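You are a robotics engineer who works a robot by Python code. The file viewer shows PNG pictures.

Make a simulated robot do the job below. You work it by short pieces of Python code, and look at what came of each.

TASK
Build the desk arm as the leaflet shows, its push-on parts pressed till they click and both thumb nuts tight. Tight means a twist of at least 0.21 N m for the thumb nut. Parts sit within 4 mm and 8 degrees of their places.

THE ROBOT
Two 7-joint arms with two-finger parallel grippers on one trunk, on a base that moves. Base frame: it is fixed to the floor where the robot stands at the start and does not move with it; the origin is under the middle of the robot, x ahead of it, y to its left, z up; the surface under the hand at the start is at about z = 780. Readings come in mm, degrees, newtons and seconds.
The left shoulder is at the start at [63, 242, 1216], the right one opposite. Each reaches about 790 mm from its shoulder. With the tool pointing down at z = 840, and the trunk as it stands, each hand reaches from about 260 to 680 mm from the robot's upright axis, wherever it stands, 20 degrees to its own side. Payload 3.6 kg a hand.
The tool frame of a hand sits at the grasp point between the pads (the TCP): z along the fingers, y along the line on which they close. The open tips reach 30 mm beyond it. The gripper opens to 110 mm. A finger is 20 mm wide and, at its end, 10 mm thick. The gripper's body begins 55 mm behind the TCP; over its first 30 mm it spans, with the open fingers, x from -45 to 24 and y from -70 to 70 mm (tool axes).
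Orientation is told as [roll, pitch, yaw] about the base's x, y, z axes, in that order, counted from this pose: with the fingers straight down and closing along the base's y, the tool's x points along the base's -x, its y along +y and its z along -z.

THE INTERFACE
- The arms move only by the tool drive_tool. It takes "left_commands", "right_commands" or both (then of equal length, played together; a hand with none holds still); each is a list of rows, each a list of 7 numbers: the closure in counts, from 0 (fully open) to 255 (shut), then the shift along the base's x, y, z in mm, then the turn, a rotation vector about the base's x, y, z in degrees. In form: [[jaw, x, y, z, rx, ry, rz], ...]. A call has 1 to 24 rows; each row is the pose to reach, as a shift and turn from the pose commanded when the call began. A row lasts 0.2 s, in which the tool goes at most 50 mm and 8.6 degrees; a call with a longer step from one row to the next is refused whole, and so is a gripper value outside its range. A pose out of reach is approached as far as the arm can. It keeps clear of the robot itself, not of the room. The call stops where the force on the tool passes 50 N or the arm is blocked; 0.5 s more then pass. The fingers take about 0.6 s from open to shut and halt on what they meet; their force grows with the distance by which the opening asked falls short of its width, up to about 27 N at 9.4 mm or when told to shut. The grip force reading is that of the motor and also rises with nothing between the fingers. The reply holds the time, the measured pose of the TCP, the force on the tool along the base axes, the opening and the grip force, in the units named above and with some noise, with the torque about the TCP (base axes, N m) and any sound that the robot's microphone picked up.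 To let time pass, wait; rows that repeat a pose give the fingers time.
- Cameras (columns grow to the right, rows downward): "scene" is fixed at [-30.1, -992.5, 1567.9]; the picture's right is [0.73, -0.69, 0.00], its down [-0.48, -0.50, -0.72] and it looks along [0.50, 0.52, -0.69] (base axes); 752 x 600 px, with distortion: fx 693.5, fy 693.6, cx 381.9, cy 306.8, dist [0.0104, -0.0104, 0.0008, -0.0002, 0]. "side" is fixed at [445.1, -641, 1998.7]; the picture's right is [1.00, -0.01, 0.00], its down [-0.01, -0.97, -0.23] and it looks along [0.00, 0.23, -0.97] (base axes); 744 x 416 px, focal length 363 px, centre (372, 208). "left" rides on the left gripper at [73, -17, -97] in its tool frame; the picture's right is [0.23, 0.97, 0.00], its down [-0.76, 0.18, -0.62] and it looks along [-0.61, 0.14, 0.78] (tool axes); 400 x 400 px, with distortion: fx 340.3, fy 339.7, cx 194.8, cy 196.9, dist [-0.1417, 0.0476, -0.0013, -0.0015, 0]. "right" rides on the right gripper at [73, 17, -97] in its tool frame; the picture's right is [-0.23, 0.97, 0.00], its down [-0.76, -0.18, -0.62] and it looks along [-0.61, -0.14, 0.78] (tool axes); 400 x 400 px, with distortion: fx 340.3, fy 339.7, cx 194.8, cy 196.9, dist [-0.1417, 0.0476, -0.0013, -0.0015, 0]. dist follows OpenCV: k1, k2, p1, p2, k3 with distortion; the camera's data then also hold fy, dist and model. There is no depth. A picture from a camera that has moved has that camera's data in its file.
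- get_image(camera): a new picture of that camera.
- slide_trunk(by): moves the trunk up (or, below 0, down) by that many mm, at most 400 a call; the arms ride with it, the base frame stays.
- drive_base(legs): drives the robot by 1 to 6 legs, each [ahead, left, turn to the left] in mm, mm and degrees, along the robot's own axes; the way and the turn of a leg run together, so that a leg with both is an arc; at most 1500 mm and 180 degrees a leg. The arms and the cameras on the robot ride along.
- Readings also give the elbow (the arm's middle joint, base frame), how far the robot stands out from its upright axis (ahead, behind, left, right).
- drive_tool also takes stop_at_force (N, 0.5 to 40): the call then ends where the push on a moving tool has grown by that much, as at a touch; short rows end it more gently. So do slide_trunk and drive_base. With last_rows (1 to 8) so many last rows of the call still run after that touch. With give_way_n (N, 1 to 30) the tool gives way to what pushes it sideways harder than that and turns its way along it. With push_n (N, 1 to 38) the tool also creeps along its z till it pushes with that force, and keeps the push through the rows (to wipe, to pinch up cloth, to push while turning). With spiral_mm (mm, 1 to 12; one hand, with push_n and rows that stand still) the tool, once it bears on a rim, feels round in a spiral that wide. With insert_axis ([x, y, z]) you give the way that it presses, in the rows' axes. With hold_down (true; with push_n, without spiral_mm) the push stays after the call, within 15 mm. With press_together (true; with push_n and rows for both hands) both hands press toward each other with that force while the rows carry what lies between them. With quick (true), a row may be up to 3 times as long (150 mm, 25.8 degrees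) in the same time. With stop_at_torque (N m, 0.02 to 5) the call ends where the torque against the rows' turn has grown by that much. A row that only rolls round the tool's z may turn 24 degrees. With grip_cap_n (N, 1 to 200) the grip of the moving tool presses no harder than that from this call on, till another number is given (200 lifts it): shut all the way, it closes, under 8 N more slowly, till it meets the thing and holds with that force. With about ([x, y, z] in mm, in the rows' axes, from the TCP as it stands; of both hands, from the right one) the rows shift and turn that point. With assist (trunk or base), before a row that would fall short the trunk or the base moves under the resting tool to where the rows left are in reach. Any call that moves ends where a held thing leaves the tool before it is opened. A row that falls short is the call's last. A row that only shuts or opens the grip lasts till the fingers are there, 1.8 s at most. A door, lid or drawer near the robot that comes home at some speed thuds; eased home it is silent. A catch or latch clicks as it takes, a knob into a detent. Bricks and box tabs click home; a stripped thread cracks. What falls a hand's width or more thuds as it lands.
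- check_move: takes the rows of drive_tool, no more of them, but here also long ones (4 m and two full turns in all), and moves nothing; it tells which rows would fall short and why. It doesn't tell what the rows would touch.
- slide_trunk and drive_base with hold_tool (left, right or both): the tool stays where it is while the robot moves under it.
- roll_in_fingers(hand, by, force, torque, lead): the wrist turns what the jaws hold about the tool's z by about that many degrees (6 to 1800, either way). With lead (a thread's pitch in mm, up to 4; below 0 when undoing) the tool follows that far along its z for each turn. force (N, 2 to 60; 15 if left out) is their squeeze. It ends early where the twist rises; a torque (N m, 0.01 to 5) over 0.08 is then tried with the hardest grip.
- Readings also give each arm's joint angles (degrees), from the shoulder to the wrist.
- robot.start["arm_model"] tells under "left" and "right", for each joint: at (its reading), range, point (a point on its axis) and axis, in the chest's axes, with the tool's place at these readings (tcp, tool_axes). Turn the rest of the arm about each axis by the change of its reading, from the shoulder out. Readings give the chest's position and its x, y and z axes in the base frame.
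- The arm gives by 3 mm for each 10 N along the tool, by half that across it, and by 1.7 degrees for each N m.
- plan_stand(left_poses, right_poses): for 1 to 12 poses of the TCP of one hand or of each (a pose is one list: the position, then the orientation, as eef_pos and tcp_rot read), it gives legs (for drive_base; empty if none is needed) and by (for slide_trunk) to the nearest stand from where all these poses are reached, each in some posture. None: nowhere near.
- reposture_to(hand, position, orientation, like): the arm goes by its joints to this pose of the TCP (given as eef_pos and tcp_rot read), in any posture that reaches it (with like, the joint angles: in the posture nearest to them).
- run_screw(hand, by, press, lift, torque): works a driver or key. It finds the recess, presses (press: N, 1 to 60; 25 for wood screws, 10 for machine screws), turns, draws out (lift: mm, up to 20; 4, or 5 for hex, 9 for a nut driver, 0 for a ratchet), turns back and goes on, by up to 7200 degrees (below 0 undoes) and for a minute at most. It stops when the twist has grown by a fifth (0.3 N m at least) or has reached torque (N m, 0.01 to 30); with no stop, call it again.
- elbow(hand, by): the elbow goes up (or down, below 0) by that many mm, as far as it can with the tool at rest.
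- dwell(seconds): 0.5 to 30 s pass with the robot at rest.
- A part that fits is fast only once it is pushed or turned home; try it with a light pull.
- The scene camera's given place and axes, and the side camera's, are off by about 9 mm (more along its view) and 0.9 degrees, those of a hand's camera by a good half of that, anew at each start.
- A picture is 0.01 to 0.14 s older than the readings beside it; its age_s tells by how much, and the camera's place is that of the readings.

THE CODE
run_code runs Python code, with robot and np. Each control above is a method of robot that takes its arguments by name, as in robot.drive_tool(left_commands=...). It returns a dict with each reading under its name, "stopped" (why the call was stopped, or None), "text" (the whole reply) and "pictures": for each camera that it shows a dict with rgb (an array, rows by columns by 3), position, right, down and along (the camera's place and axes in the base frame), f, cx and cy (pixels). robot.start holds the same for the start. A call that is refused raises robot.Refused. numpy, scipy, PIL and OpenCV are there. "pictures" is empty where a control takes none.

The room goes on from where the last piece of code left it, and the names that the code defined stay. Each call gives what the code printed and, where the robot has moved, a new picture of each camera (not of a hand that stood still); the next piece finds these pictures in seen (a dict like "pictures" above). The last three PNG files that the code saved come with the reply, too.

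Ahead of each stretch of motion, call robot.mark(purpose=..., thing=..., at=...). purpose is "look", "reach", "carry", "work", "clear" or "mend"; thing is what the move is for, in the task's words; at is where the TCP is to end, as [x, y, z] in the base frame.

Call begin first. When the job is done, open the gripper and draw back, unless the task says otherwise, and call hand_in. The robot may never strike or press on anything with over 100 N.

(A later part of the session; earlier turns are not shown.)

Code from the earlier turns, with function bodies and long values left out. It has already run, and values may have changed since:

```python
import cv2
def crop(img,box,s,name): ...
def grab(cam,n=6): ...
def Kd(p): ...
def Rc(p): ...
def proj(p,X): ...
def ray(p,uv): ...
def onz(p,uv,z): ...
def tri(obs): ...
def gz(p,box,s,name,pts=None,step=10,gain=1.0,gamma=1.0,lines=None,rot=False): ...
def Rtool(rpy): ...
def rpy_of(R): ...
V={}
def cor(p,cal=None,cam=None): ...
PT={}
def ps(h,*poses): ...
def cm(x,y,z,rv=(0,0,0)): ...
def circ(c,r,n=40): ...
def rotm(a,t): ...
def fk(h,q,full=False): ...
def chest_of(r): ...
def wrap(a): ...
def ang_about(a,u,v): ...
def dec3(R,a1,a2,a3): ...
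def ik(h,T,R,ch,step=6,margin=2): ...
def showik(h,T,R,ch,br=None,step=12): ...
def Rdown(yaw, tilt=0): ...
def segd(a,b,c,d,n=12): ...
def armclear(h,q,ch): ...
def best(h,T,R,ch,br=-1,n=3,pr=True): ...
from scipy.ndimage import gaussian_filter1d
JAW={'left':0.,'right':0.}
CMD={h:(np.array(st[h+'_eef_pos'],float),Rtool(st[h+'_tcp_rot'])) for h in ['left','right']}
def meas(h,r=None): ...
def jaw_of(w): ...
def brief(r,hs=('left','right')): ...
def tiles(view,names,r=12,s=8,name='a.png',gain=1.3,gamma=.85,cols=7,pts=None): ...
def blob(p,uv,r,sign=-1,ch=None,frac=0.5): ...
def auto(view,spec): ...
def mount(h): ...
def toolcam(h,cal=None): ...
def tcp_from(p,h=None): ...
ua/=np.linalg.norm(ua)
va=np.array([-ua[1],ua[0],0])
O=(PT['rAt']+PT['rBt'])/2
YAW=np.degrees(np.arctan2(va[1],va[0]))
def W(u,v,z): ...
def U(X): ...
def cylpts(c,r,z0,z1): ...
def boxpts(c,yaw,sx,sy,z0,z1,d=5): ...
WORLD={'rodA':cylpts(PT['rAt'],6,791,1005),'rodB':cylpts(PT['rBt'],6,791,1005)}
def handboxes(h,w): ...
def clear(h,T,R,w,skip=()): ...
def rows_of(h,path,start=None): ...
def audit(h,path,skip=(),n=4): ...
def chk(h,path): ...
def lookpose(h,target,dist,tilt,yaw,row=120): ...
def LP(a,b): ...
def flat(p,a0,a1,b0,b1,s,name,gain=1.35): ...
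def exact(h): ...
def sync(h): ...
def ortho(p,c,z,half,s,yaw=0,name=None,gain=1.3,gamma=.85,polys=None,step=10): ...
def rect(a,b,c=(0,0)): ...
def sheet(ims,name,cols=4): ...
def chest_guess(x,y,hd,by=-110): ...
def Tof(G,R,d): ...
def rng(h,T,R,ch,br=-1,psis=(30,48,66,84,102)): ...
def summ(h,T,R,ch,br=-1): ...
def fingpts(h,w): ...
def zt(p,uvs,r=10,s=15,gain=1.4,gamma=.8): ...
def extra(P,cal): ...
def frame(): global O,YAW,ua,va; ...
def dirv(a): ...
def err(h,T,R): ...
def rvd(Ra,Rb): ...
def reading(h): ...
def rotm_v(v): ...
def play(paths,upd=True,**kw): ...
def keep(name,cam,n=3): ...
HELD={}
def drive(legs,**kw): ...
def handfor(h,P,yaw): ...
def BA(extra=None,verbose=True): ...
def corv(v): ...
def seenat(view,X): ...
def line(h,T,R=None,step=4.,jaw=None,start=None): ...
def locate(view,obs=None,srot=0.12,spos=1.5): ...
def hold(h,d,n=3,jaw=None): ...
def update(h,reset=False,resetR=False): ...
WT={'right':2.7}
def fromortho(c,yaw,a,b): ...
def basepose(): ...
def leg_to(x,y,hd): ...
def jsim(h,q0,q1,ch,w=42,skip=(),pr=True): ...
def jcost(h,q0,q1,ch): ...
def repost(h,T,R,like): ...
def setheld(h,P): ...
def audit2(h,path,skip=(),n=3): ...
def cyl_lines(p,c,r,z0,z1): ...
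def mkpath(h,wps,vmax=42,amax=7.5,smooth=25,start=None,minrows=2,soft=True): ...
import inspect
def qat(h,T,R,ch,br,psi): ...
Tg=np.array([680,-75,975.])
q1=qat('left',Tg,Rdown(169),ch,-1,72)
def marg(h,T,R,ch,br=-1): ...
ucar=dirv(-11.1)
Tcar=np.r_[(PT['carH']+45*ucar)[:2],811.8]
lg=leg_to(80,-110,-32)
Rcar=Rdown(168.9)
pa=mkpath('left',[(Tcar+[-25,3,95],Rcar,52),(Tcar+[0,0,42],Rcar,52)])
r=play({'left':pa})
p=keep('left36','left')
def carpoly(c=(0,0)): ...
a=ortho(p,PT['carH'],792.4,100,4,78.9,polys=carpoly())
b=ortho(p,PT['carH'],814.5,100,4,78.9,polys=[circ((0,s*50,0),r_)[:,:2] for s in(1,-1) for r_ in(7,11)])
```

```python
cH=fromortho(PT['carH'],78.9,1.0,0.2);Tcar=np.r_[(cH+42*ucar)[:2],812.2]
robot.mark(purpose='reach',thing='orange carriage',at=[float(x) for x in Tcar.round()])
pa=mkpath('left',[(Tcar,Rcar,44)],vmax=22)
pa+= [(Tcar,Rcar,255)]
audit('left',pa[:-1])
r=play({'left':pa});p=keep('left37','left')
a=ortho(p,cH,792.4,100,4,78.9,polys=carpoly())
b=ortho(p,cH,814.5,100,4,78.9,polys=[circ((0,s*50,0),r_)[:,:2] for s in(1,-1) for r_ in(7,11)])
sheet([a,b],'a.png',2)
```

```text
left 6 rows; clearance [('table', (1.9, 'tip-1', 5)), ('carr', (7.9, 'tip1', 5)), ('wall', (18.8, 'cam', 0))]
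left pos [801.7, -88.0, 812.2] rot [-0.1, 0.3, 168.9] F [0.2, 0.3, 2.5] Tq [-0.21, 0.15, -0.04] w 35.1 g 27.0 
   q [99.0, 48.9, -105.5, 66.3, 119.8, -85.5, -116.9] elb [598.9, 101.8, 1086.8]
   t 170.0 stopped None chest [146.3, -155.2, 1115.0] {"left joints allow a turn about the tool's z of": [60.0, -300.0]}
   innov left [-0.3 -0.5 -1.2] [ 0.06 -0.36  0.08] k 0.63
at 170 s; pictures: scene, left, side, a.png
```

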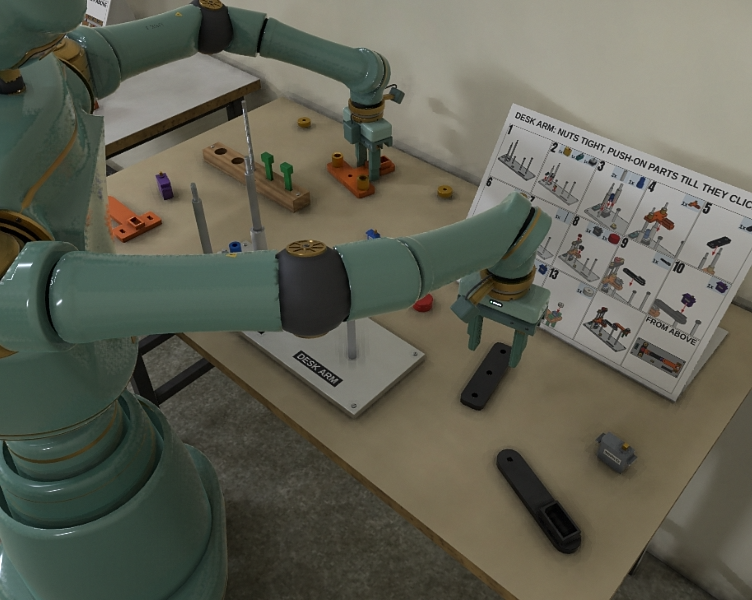

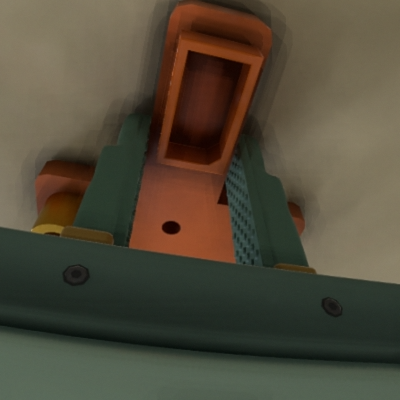

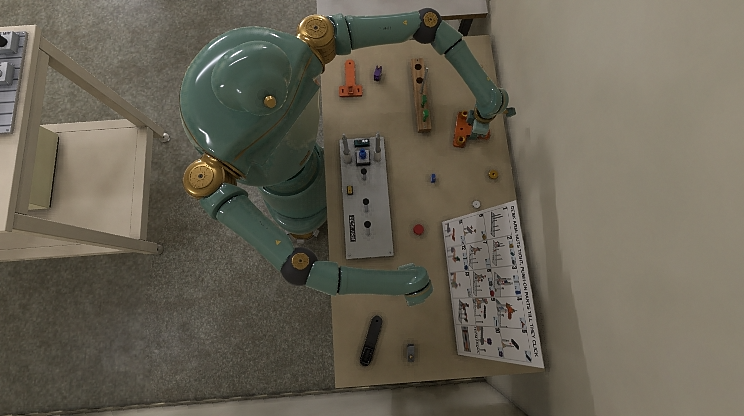

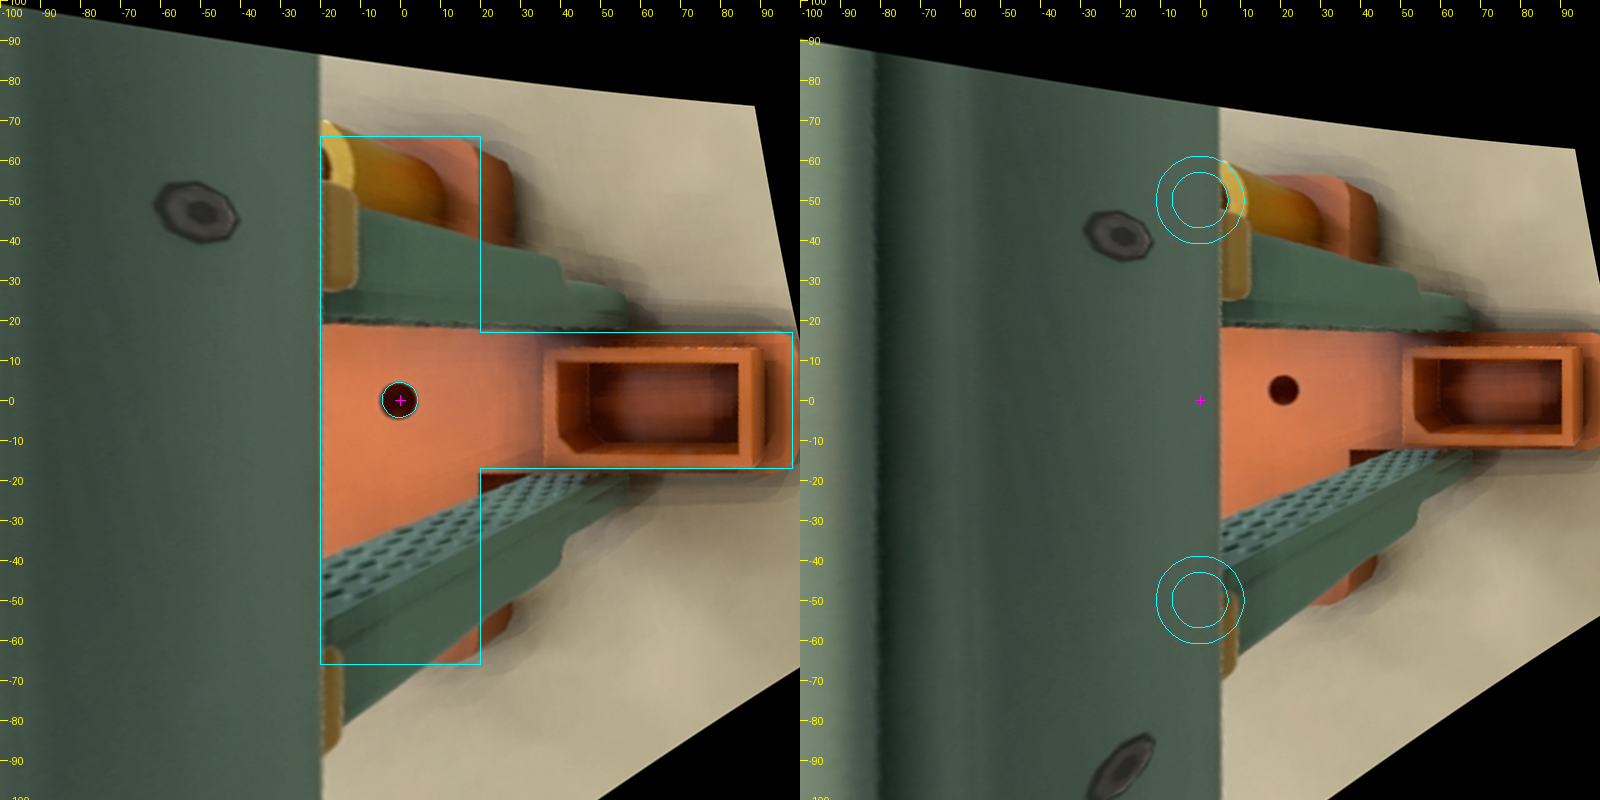

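```python
def edgefit(p,c,z,yaw,a0,a1,b0,axis,ch=(1,-1,0),w=2.5,n=15):
    # strongest edge near the line b=b0 (axis=0: line runs along a) in the ortho plane; returns samples
    out=[];t=np.arange(-w,w+.01,.1)
    g=cv2.GaussianBlur((p['rgb'].astype(np.float32)@np.array(ch,np.float32)),(0,0),.5)
    for s in np.linspace(a0,a1,n):
        pr=0
        for ds in(-.6,0,.6):
            X=np.array([fromortho(c,yaw,*((s+ds,b0+x) if axis==0 else (b0+x,s+ds))) for x in t]);X[:,2]=z
            uv=proj(p,X).astype(np.float32);pr=pr+cv2.remap(g,uv[None,:,0],uv[None,:,1],cv2.INTER_CUBIC)[0]
        d=np.abs(np.gradient(gaussian_filter1d(pr,2)));i=d.argmax();m=(d>.6*d[i])&(abs(t-t[i])<1)
        out.append((s,b0+(t[m]*d[m]).sum()/d[m].sum()))
    out=np.array(out);k=np.polyfit(out[:,0],out[:,1],1);res=out[:,1]-np.polyval(k,out[:,0]);m=abs(res)<max(.15,2*np.median(abs(res)));k=np.polyfit(out[m,0],out[m,1],1)
    return round(float(np.polyval(k,(a0+a1)/2)),2),round(float(np.degrees(k[0])),2),round(float(res[m].std()),2)
RB=(1,0,-1);LUM=(.33,.33,.33)
for nm in('left36','left37'):
    p=cor(V[nm]);h_=onz(p,[blob(p,proj(p,[*cH[:2],792.4])[0],16,-1)],792.4)[0];print(nm,'hole',((h_-cH)@np.array([ucar,dirv(78.9)]).T).round(2))
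    print(' tongue +v',edgefit(p,cH,792.4,78.9,62,90,17.5,0,(1,-1,0)),' -v',edgefit(p,cH,792.4,78.9,62,90,-18,0,(1,-1,0)))
p=cor(V['left36']);print('36 back edge',edgefit(p,cH,792.4,78.9,-38,30,-20,1,(1,-1,0)),'tongue',edgefit(p,cH,792.4,78.9,24,90,17.7,0,(1,-1,0)),edgefit(p,cH,792.4,78.9,24,90,-17.9,0,(1,-1,0)))
p=cor(V['left37']);print('37 end',edgefit(p,cH,792.4,78.9,2,13,66,0,(1,-1,0)),edgefit(p,cH,792.4,78.9,11,16,-66,0,(1,-1,0)))
sheet([ortho(cor(V[nm]),cH+68*ucar,804.4,36,10,78.9,polys=[rect(42,21),rect(49,28)]) for nm in('left36','left37')],'a.png',2)
p=cor(V['left33']);gz(p,(320,0,400,80),9,'b.png',gain=1.5)
```

```text
left36 hole [0.18 0.07]
 tongue +v (17.75, -0.06, 0.03)  -v (-16.76, -3.25, 0.51)
left37 hole [-0.38 -0.1 ]
 tongue +v (17.56, -0.09, 0.01)  -v (-17.52, -1.33, 0.16)
36 back edge (-19.82, -0.11, 0.12) tongue (17.82, -0.22, 0.05) (-17.06, 2.47, 0.58)
37 end (65.69, -0.2, 0.05) (-65.57, 8.4, 0.11)
at 170 s; pictures: a.png, b.png
```

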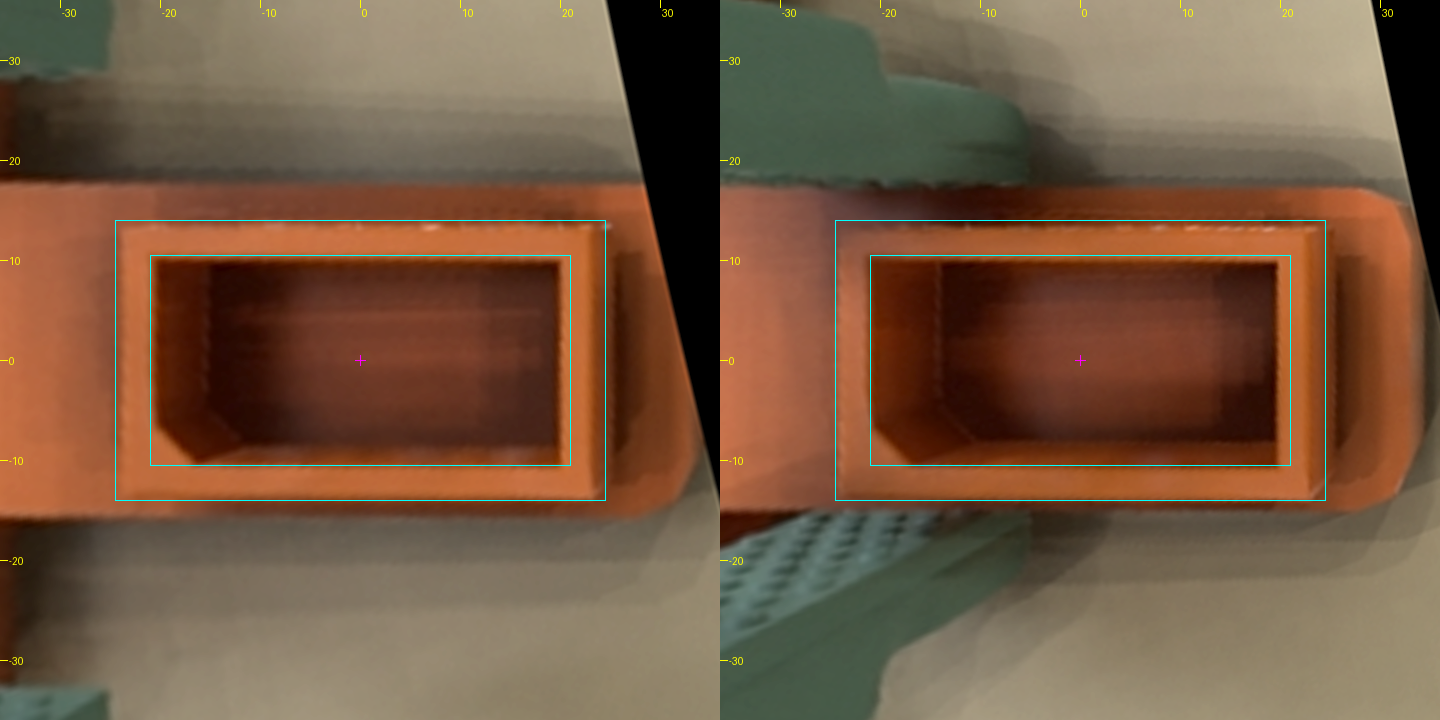

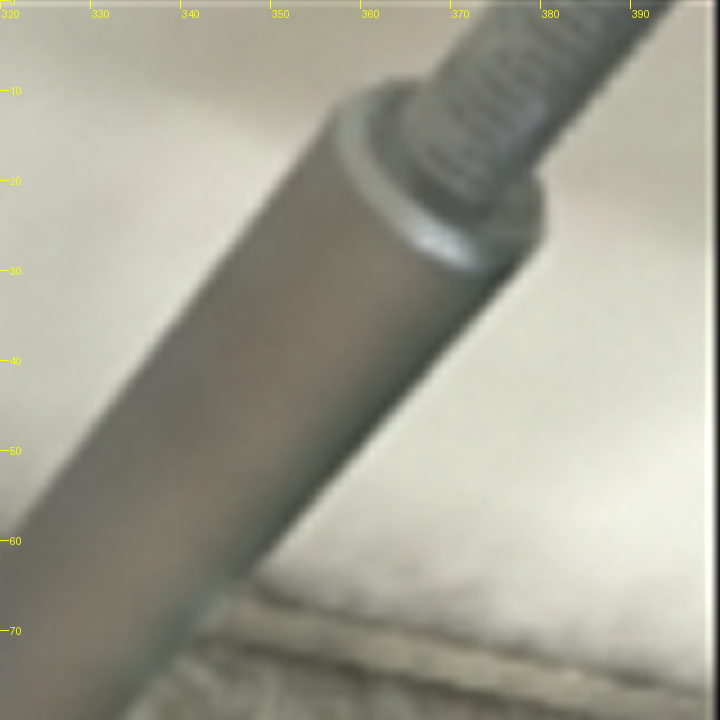

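```python
T,R=CMD['left'];P=fromortho(cH,78.9,-0.3,-0.1);P[2]=780.4;Rp=rotm([0,0,1],np.radians(-11.2))
HELD['left']={'R':R.T@Rp,'p':R.T@(P-T)};print(HELD['left']['p'].round(2),rpy_of(R))
CARP=np.vstack([boxpts((0,0),0,40,132,0,12),boxpts((59,0),0,78,36,0,12),boxpts((68,0),0,48,28,12,24),cylpts((0,50),11,12,34),cylpts((0,-50),11,12,34)])
setheld('left',CARP);WORLD.pop('carr',None)
UY=YAW-90
Th,Rh=handfor('left',W(0,0,214+7),UY);print(Th,rpy_of(Rh))
pa=mkpath('left',[(T+[-3,0,45],None,None),(np.array([690,-150,985]),Rdown(150),None),(Th+[110,-5,22],Rdown(106),None),(Th+[0,0,14],Rh,None),(Th,Rh,None)],smooth=22)
audit2('left',pa,n=5);chk('left',pa)
```

```text
[-42.28  -0.24  30.92] [ -0.07   0.19 168.94]
[ 411.15 -232.86 1043.69] [-0.07  0.19 94.22]
left 19 rows; clearance [('table', (9.0, 'tip-1', 0)), ('wall', (21.6, 'cam', 0)), ('rodB', (39.0, 'tip-1', 14)), ('rodA', (45.8, 'tip1', 18))]
   held [('rodA', (12.6, 17)), ('rodB', (13.9, 18)), ('wall', (70.5, 0)), ('green2', (72.8, 4)), ('rack', (77.4, 2))]
check: every row is in reach
at 170 s; pictures: scene, side
```

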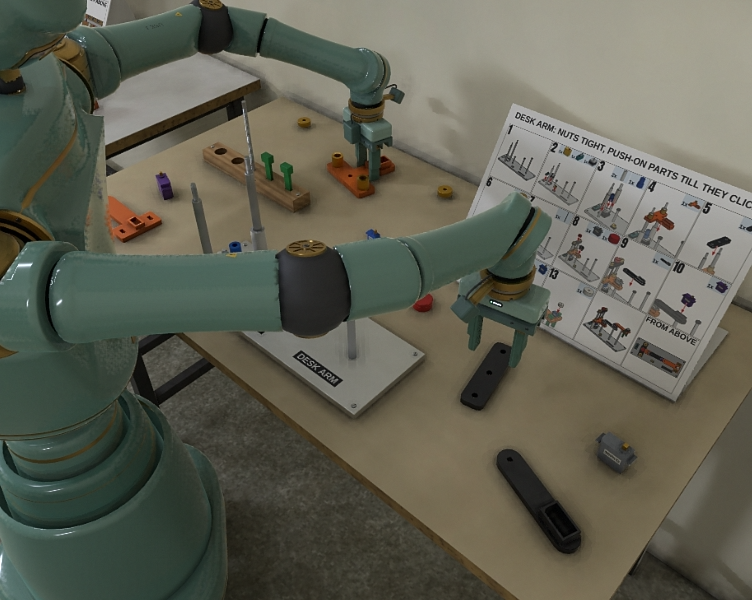

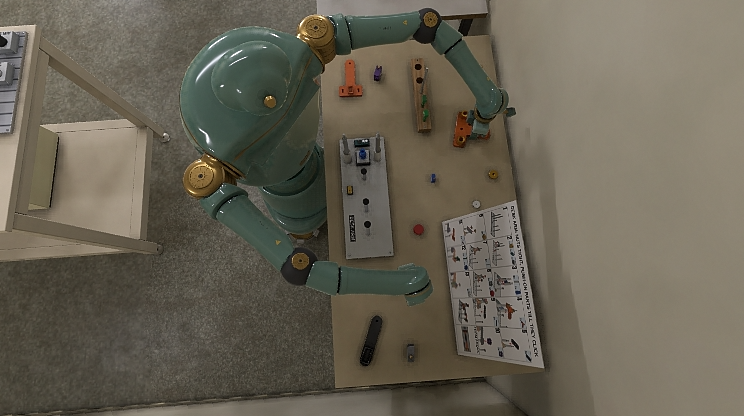

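```python
robot.mark(purpose='carry',thing='orange carriage',at=[float(x) for x in handfor('left',W(0,0,81),UY)[0].round()])
r=play({'left':pa});p=keep('left38','left',5)
def rodlines(p,cs=((0,50.1),(0,-50.1)),z0=81,z1=187,r=6.5):
    L=[]
    for u,v in cs:
        c=W(u,v,0);d=c-p['position'];d[2]=0;n=np.cross(d/np.linalg.norm(d),[0,0,1])
        for s in(1,-1): L.append(proj(p,[c+s*r*n+[0,0,z] for z in np.linspace(z0,z1,8)]))
    return L
L=rodlines(p)+rodlines(p,z0=0,z1=81,r=11)+[proj(p,circ(W(0,s*50.1,81),11)) for s in(1,-1)]+[proj(p,circ(PT['p1'],10))]
gz(p,(0,0,400,280),4,'a.png',lines=L,step=20,gain=1.3)
```

```text
left pos [410.5, -233.1, 1043.0] rot [0.1, -0.2, 94.0] F [0.7, -0.2, -0.6] Tq [-0.05, 0.01, 0.01] w 35.1 g 26.8 
   q [131.1, 28.2, -91.2, 126.6, 149.5, -102.8, -104.6] elb [570.7, 5.4, 1247.6]
   t 174.1 stopped None chest [147.6, -154.2, 1112.3] {"left joints allow a turn about the tool's z of": [100.0, -320.0]}
   innov left [-1.   0.1 -0.8] [ 0.34  0.21 -0.12] k 0.62
at 174 s; pictures: scene, left, side, a.png
```

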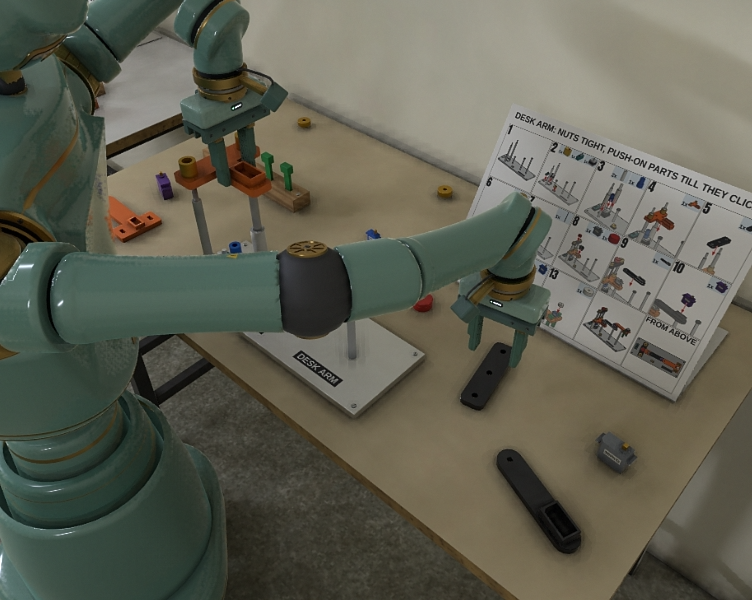

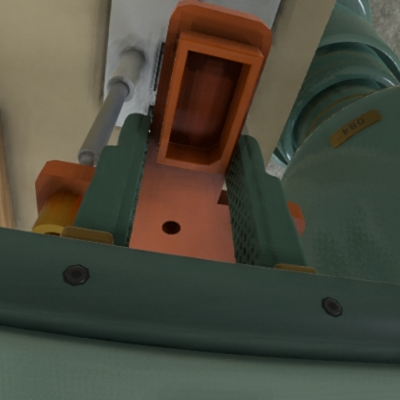

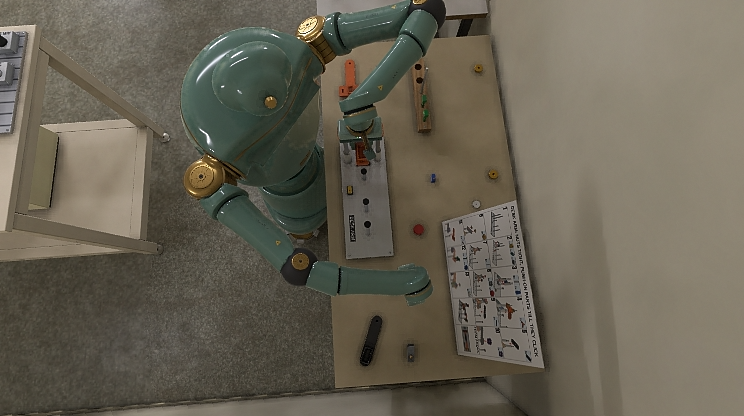

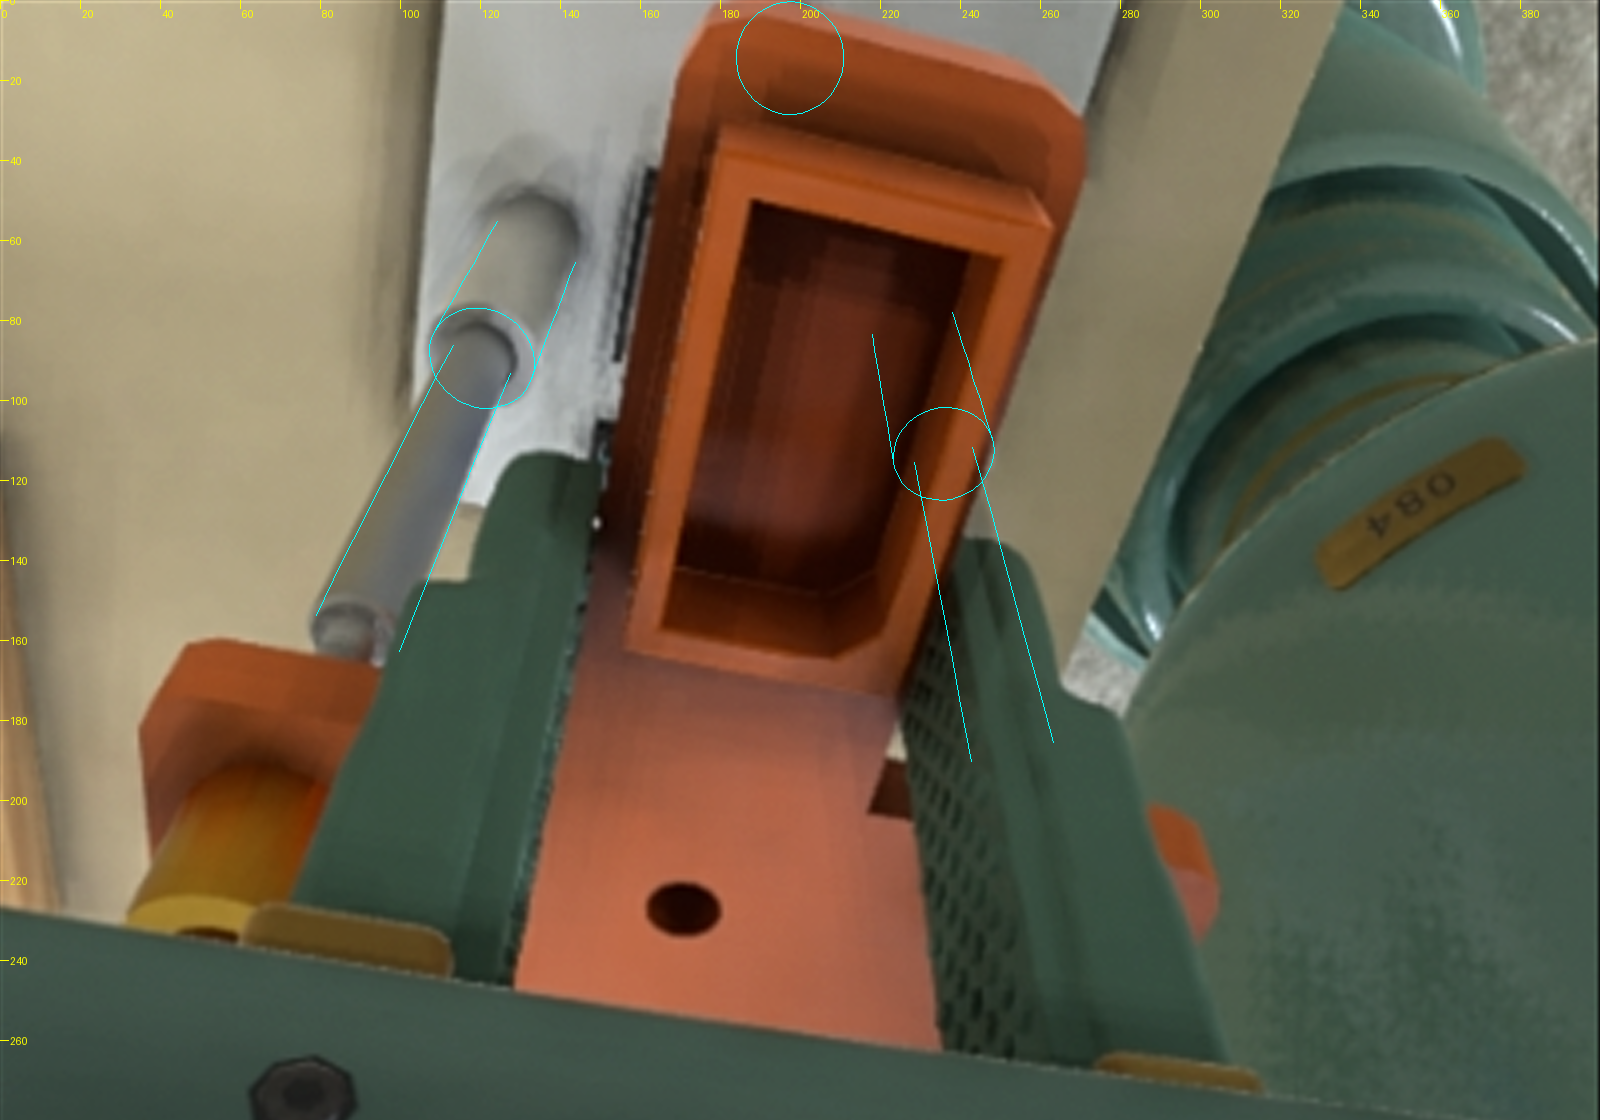

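```python
def heldpose(h):
    T,R=CMD[h];Rp=R@HELD[h]['R'];return T+R@HELD[h]['p'],Rp
def showheld(h):
    P,Rp=heldpose(h);print('held at',U(P).round(2),'yaw err %.2f'%((np.degrees(np.arctan2(Rp[1,0],Rp[0,0]))-UY+180)%360-180),'tilt(u,v) deg',np.degrees([Rp[:,2]@ua,Rp[:,2]@va]).round(2))
showheld('left');P,Rp=heldpose('left')
h_=onz(p,[blob(p,proj(p,P+12*Rp[:,2])[0],16,-1)],P[2]+12)[0];print('hole seen',U(h_).round(2))
print('plate +v edge',edgefit(p,O,791.6,YAW,-30,65,77,0,LUM,w=4),' -v',edgefit(p,O,791.6,YAW,20,60,-77,0,LUM,w=4))
print('tongue',edgefit(p,O,P[2]+12,YAW,62,90,17.5+U(P)[1],0,(1,-1,0)))
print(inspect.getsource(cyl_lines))
a=ortho(p,W(0,50.1,0),791.6+186.5,20,18,YAW,polys=[circ((0,0,0),6.5)[:,:2]],step=5)
b=ortho(p,W(0,50.1,0),791.6+81,20,18,YAW,polys=[circ((0,0,0),6.5)[:,:2],circ((0,0,0),11)[:,:2]],step=5)
sheet([a,b],'a.png',2)
print(U([PT['rAt'],PT['rBt'],PT['rAb'],PT['cFL'],PT['cFR'],PT['cNL'],PT['cNR']]).round(2))
```

```text
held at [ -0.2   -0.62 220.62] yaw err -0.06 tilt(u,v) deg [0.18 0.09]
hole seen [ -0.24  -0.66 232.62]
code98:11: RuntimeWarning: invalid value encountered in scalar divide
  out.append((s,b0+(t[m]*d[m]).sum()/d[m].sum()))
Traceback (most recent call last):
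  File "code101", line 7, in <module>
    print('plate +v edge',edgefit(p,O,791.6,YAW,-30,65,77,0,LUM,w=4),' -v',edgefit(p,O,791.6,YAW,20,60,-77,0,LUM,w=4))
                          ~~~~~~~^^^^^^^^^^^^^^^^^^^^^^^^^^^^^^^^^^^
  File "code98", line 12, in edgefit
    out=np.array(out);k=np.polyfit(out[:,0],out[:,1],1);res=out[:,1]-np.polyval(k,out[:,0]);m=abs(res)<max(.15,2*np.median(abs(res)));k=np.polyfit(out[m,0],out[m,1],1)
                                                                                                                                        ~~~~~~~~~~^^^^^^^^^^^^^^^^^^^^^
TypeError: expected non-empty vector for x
at 174 s; pictures: none, as the robot has not moved
```

```python
print('plate +v edge',edgefit(p,O,791.6,YAW,-60,35,77,0,LUM,w=4))
print('tongue',edgefit(p,O,P[2]+12,YAW,62,90,17.5+U(P)[1],0,(1,-1,0)))
a=ortho(p,W(0,50.1,0),791.6+186.5,20,18,YAW,polys=[circ((0,0,0),6.5)[:,:2]],step=5)
b=ortho(p,W(0,50.1,0),791.6+81,20,18,YAW,polys=[circ((0,0,0),6.5)[:,:2],circ((0,0,0),11)[:,:2]],step=5)
c=ortho(p,O,791.6,100,3.6,YAW,polys=[[(-75,77.3),(100,77.3)],[(-75,-77.3),(100,-77.3)]])
sheet([a,b,c],'a.png',3)
print(U([PT['rAt'],PT['rBt'],PT['rAb'],PT['cFL'],PT['cFR'],PT['cNL'],PT['cNR']]).round(2))
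```

```text
plate +v edge (78.99, -0.02, 0.05)
tongue (17.05, 0.16, 0.05)
[[  0.4  -49.39 213.58]
 [ -0.4   49.39 213.4 ]
 [  0.26 -50.13   0.08]
 [-78.58  77.29   0.02]
 [340.63  77.65   0.01]
 [-78.31 -77.27   0.  ]
 [340.47 -77.63  -0.05]]
at 174 s; pictures: none, as the robot has not moved
```

```python
sheet([a,b],'a.png',2);c.save('b.png')
def rodfit(p,c,r,z0,z1,n=12,w=1.6,ch=LUM):
    # lateral offset (mm, + = to the left of the sight line) and radius of a vertical cylinder from its two silhouettes
    g=cv2.GaussianBlur(p['rgb'].astype(np.float32),(0,0),.4);c=np.array([c[0],c[1],0.]);d=c-p['position'];d[2]=0;D=np.linalg.norm(d);nn=np.array([-d[1],d[0],0])/D
    t=np.arange(-w,w+.01,.05);out=[]
    for z in np.linspace(z0,z1,n):
        e=[]
        for s in(1,-1):
            pr=0
            for dz in np.linspace(-2,2,5):
                uv=proj(p,c+np.outer(s*r+t,nn)+[0,0,z+dz]).astype(np.float32);pr=pr+cv2.remap(g,uv[None,:,0],uv[None,:,1],cv2.INTER_CUBIC)[0]
            dd=np.linalg.norm(np.gradient(gaussian_filter1d(pr,2,axis=0),axis=0),axis=1);i=dd.argmax();m=(dd>=.6*dd[i])&(abs(t-t[i])<.8);e.append(s*r+(t[m]*dd[m]).sum()/dd[m].sum())
        out.append((z,(e[0]+e[1])/2,(e[0]-e[1])/2))
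    return np.array(out),nn
o,nn=rodfit(p,W(0,50.1,0),6.5,791.6+95,791.6+180);print(o.round(2),(nn@ua).round(2),(nn@va).round(2))
```

```text
[[886.6   -0.88   6.77]
 [894.33  -0.85   6.75]
 [902.05  -0.78   6.73]
 [909.78  -0.56   6.62]
 [917.51  -0.71   6.81]
 [925.24  -0.72   6.87]
 [932.96  -0.71   6.82]
 [940.69  -0.73   6.78]
 [948.42  -0.69   6.82]
 [956.15  -0.73   6.79]
 [963.87  -1.17   6.29]
 [971.6   -1.14   6.33]] -0.29 -0.96
at 174 s; pictures: a.png, b.png
```

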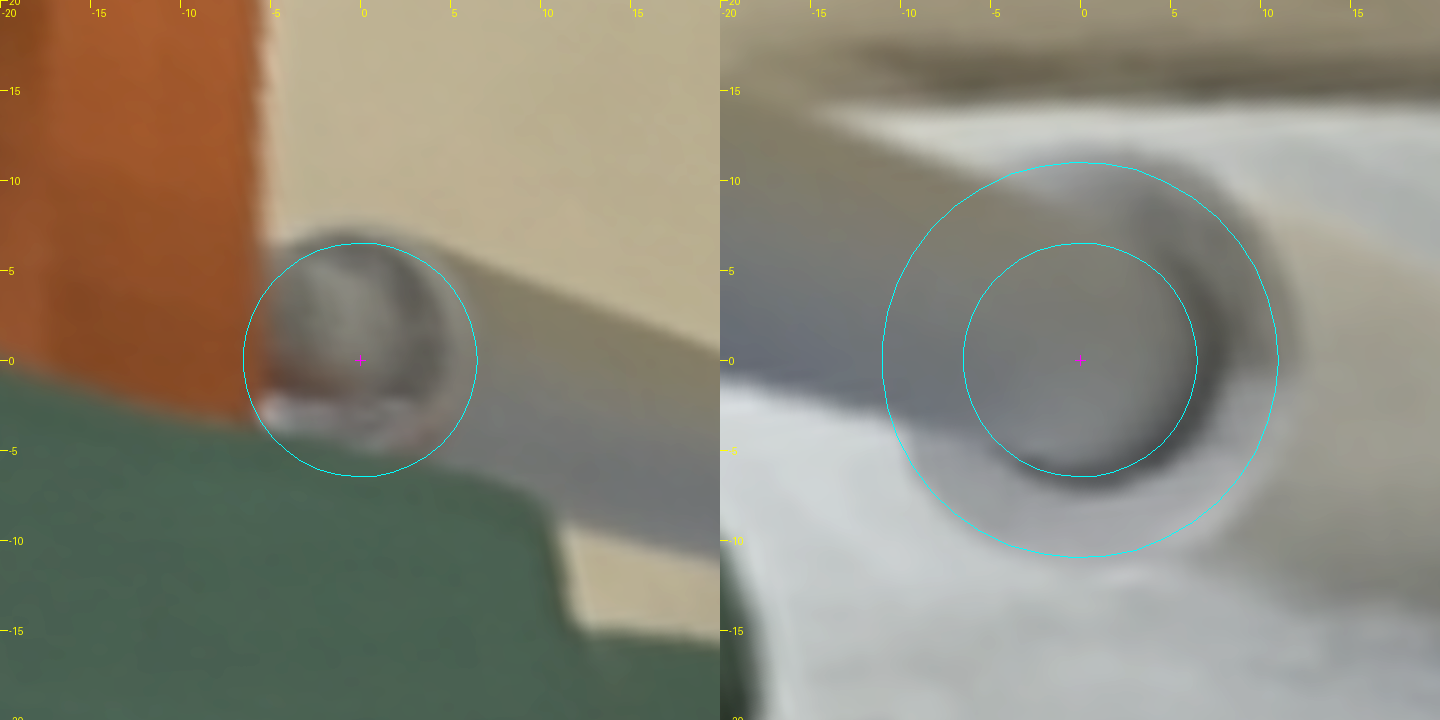

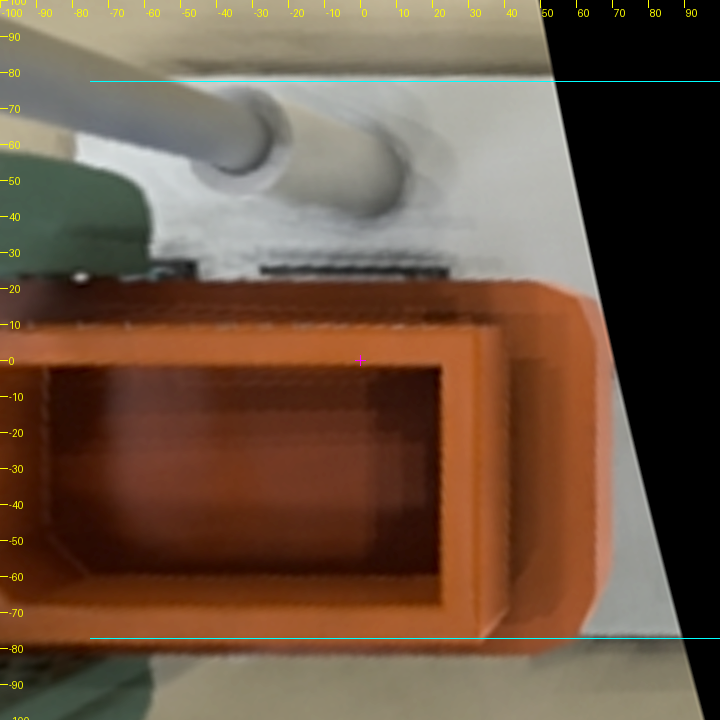

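```python
def zpath(h,u,v,zs,yaw): return [(*handfor(h,W(u,v,z),yaw),JAW[h]) for z in zs]
WT['left']=0.7
pa=zpath('left',0.25,0.6,[218,214,209,204,199,194.5,191.5,189.7,188.2,186.7,185.2,183.5,181,177,172],UY-0.1)
r=play({'left':pa},stop_at_force=3);showheld('left')
```

```text
left pos [411.8, -232.8, 1008.6] rot [-0.2, 0.3, 94.0] F [0.3, -0.4, -1.5] Tq [-0.06, 0.02, 0.01] w 35.1 g 26.9 
   q [126.2, 28.3, -92.9, 129.4, 141.9, -100.4, -103.2] elb [582.2, 3.3, 1222.2]
   t 176.9 stopped stopped in row 11 (left hand): the force on the tool changed by as much as was asked; the commanded pose now lies on the row's line, as far along as the tool got chest [147.4, -154.2, 1112.3] {"left joints allow a turn about the tool's z of": [110.0, -320.0], 'stopped in row 11 (left hand)': "the force on the tool changed by as much as was asked; the commanded pose now lies on the row's line, as far along as the tool got"}
   innov left [ 0.5  0.8 14.5] [-0.18 -0.14  0.  ] k 1.00
held at [ -0.48   1.18 186.47] yaw err -0.10 tilt(u,v) deg [-0.1  -0.06]
at 177 s; pictures: scene, left, side
```

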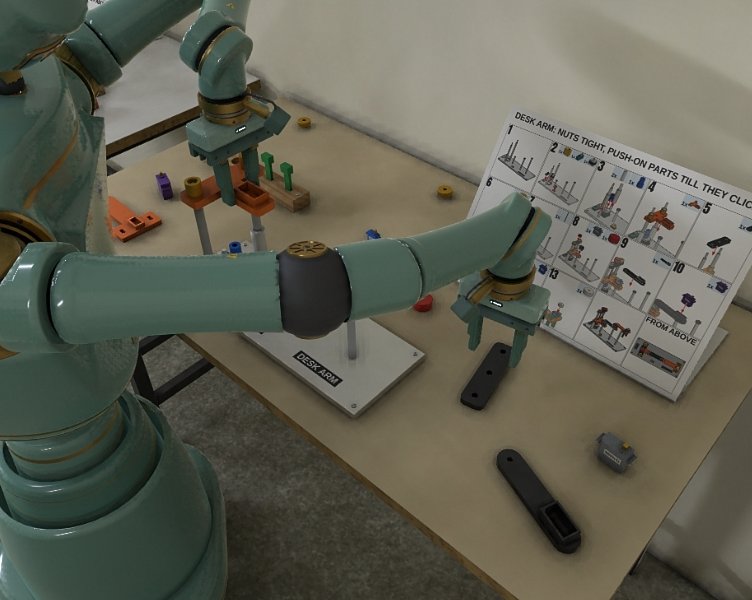

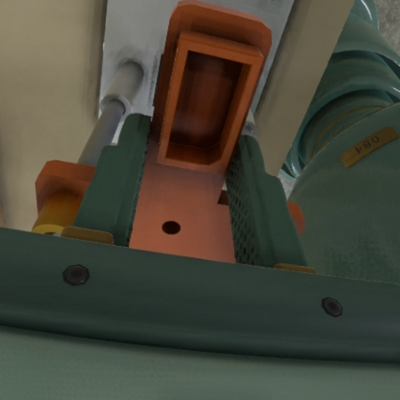

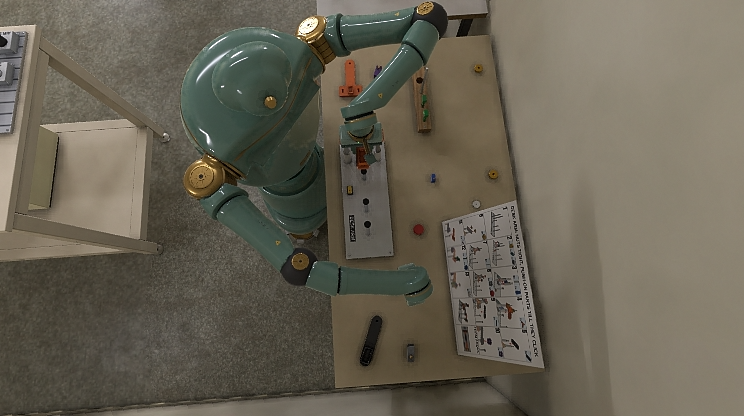

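```python
p=keep('left39','left',6);P,Rp=heldpose('left')
h_=onz(p,[blob(p,proj(p,P+12*Rp[:,2])[0],16,-1)],P[2]+12)[0];print('hole seen',U(h_).round(2))
o,nn=rodfit(p,W(0,50.1,0),6.6,791.6+95,791.6+150,8);print(o.round(2),(nn@ua).round(2),(nn@va).round(2))
print('plate +v edge',edgefit(p,O,791.6,YAW,-30,35,78,0,LUM,w=3),'-v',edgefit(p,O,791.6,YAW,-10,65,-77,0,LUM,w=3))
print('tongue',edgefit(p,O,P[2]+12,YAW,62,90,17.5+U(P)[1],0,(1,-1,0)))
L=rodlines(p)+rodlines(p,z0=0,z1=81,r=11)+[proj(p,circ(W(0,s*50.1,z),11)) for s in(1,-1) for z in(0,81)]+[proj(p,circ(P+Rp@[0,50,z],r_)) for z,r_ in((12,11),(34,11),(34,7))]
gz(p,(20,30,300,250),5.5,'a.png',lines=L,step=20,gain=1.3)
sc=keep('scene39','scene',10)
L=rodlines(sc)+[proj(sc,circ(P+Rp@[0,s*50,z],r_)) for z,r_ in((34,11),(34,7)) for s in(1,-1)]
gz(sc,(170,150,290,260),10,'b.png',lines=L,gain=1.5)
```

```text
hole seen [ -0.56   1.11 198.47]
[[886.6   -0.63   6.92]
 [894.46  -0.54   6.79]
 [902.31  -0.38   6.68]
 [910.17  -0.56   6.86]
 [918.03  -0.55   6.83]
 [925.89  -0.49   6.92]
 [933.74  -0.99   6.43]
 [941.6   -0.85   6.5 ]] -0.28 -0.96
plate +v edge (78.62, -0.1, 0.11) -v (-76.55, -0.25, 0.07)
tongue (18.84, -0.37, 0.05)
at 177 s; pictures: a.png, b.png
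```

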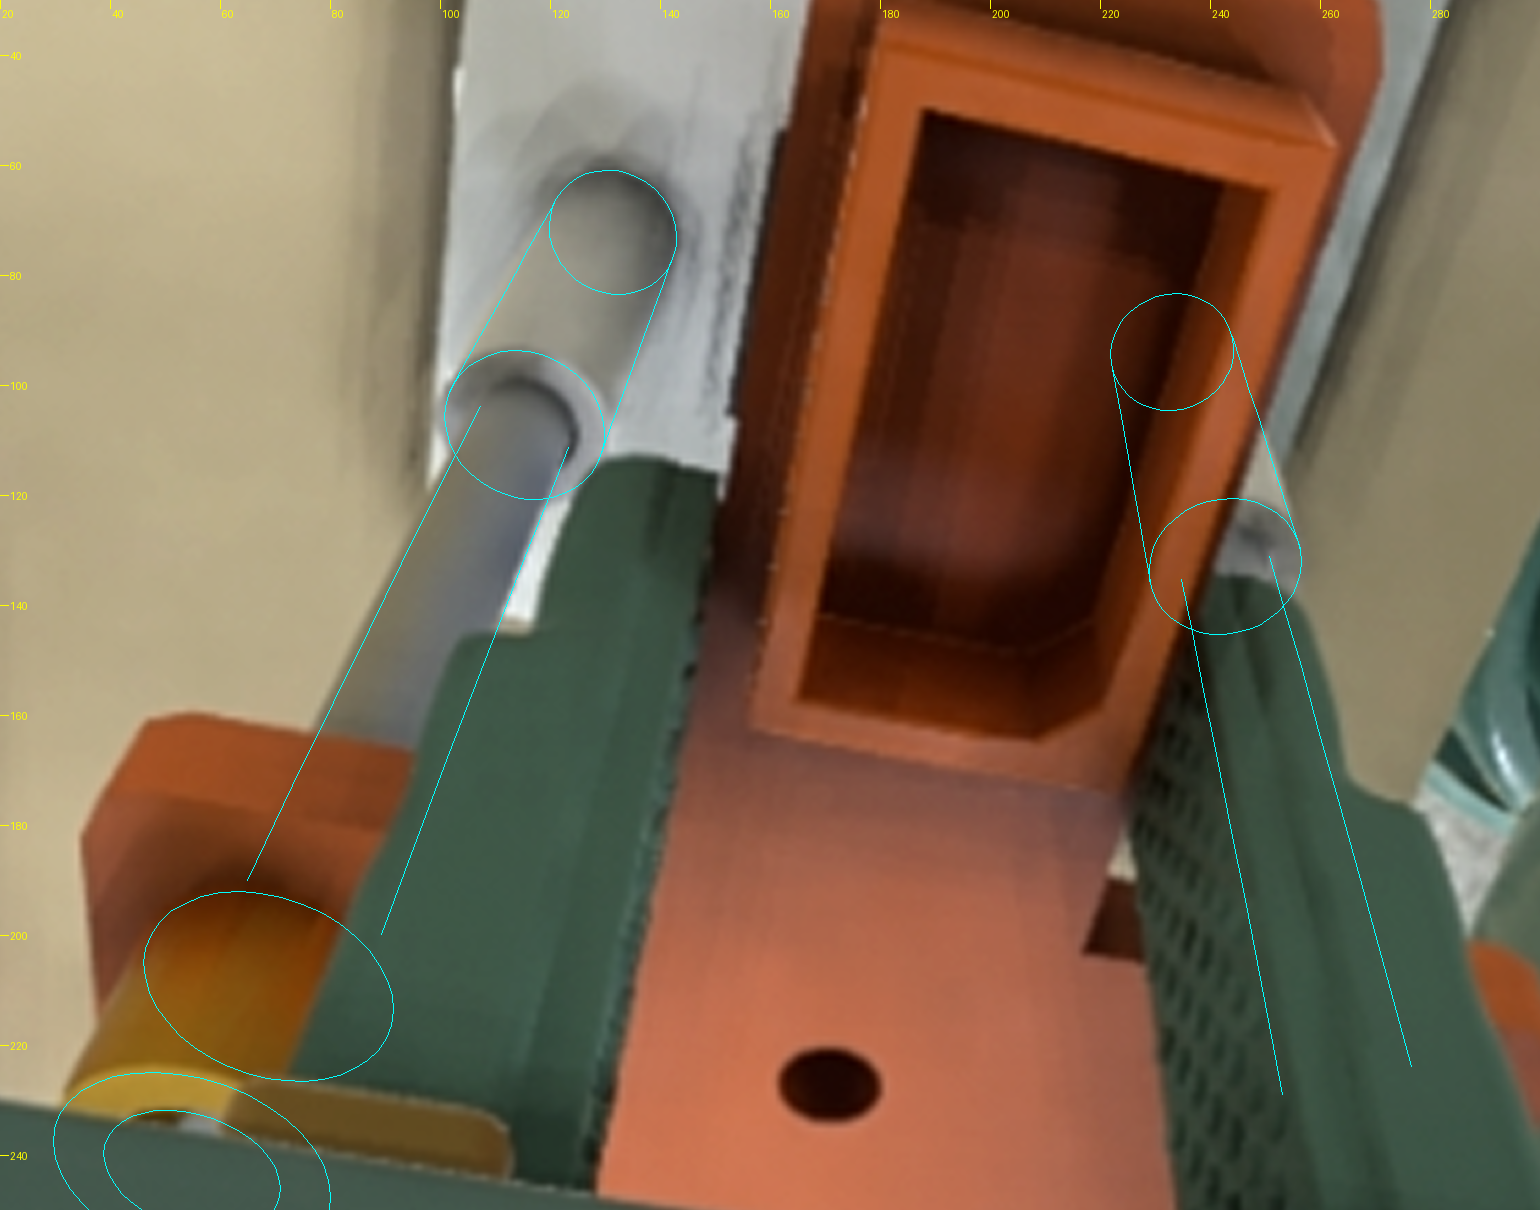

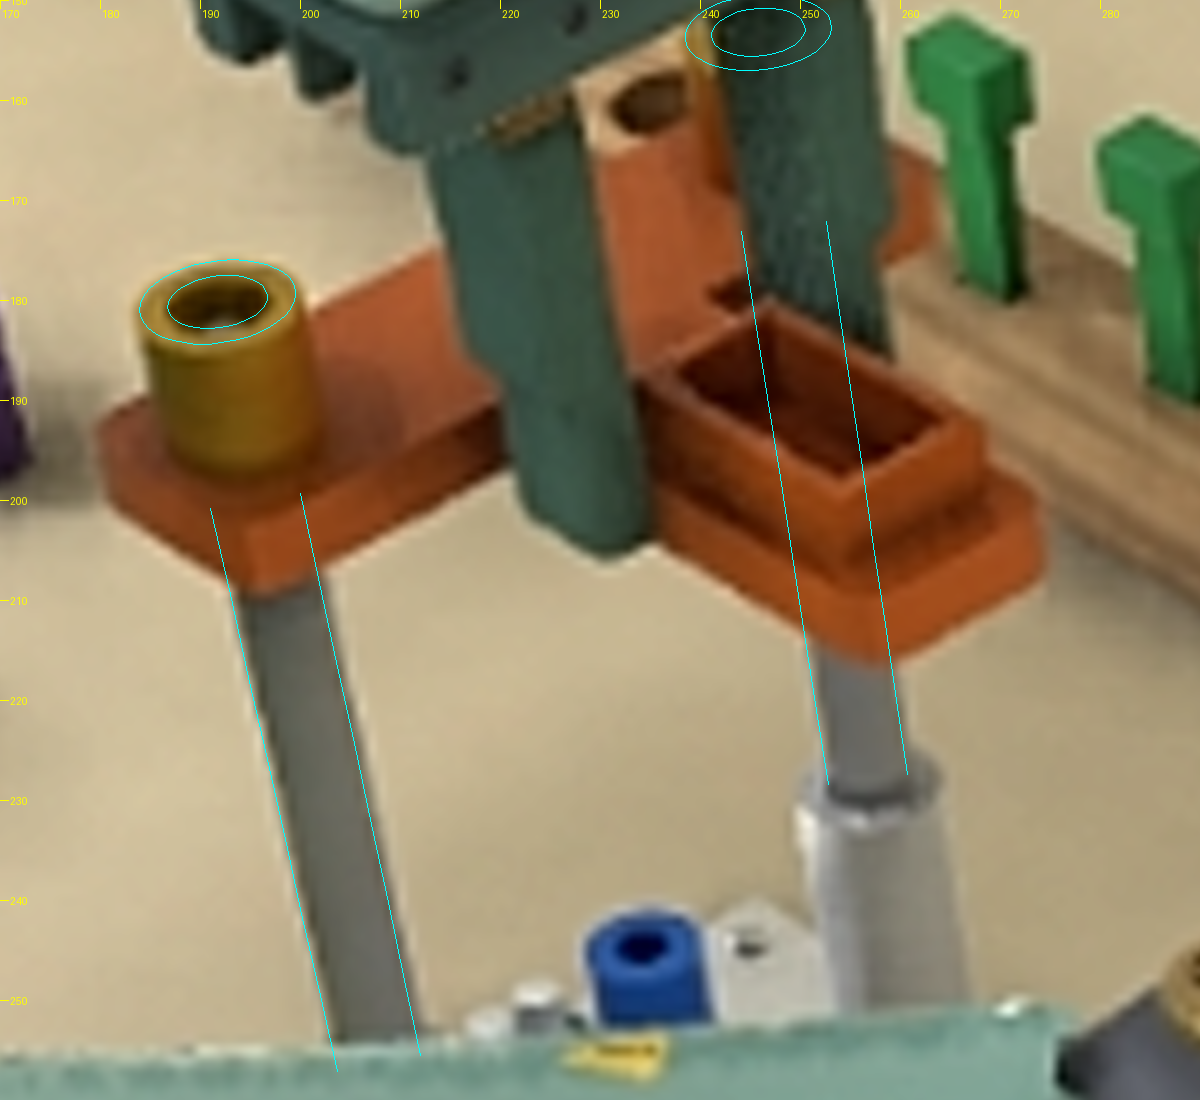

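```python
pa=zpath('left',0.05,0.55,[186.6,185.8,185,184,183,181,178,174,170],UY-0.05)
r=play({'left':pa},stop_at_force=4);showheld('left')
```

```text
left pos [412.2, -232.9, 993.1] rot [-0.2, 0.3, 94.1] F [0.9, -0.2, -1.6] Tq [-0.04, 0.01, 0.01] w 35.1 g 26.3 
   q [123.9, 28.0, -94.0, 130.3, 138.4, -99.5, -102.5] elb [585.6, -2.3, 1210.4]
   t 179.0 stopped None chest [147.5, -154.1, 1112.3] {"left joints allow a turn about the tool's z of": [110.0, -330.0]}
   innov left [ 0.1 -0.3  0.2] [-0.12 -0.15 -0.04] k 0.67
held at [  0.27   0.65 170.1 ] yaw err -0.07 tilt(u,v) deg [-0.07 -0.07]
at 179 s; pictures: scene, left, side
```

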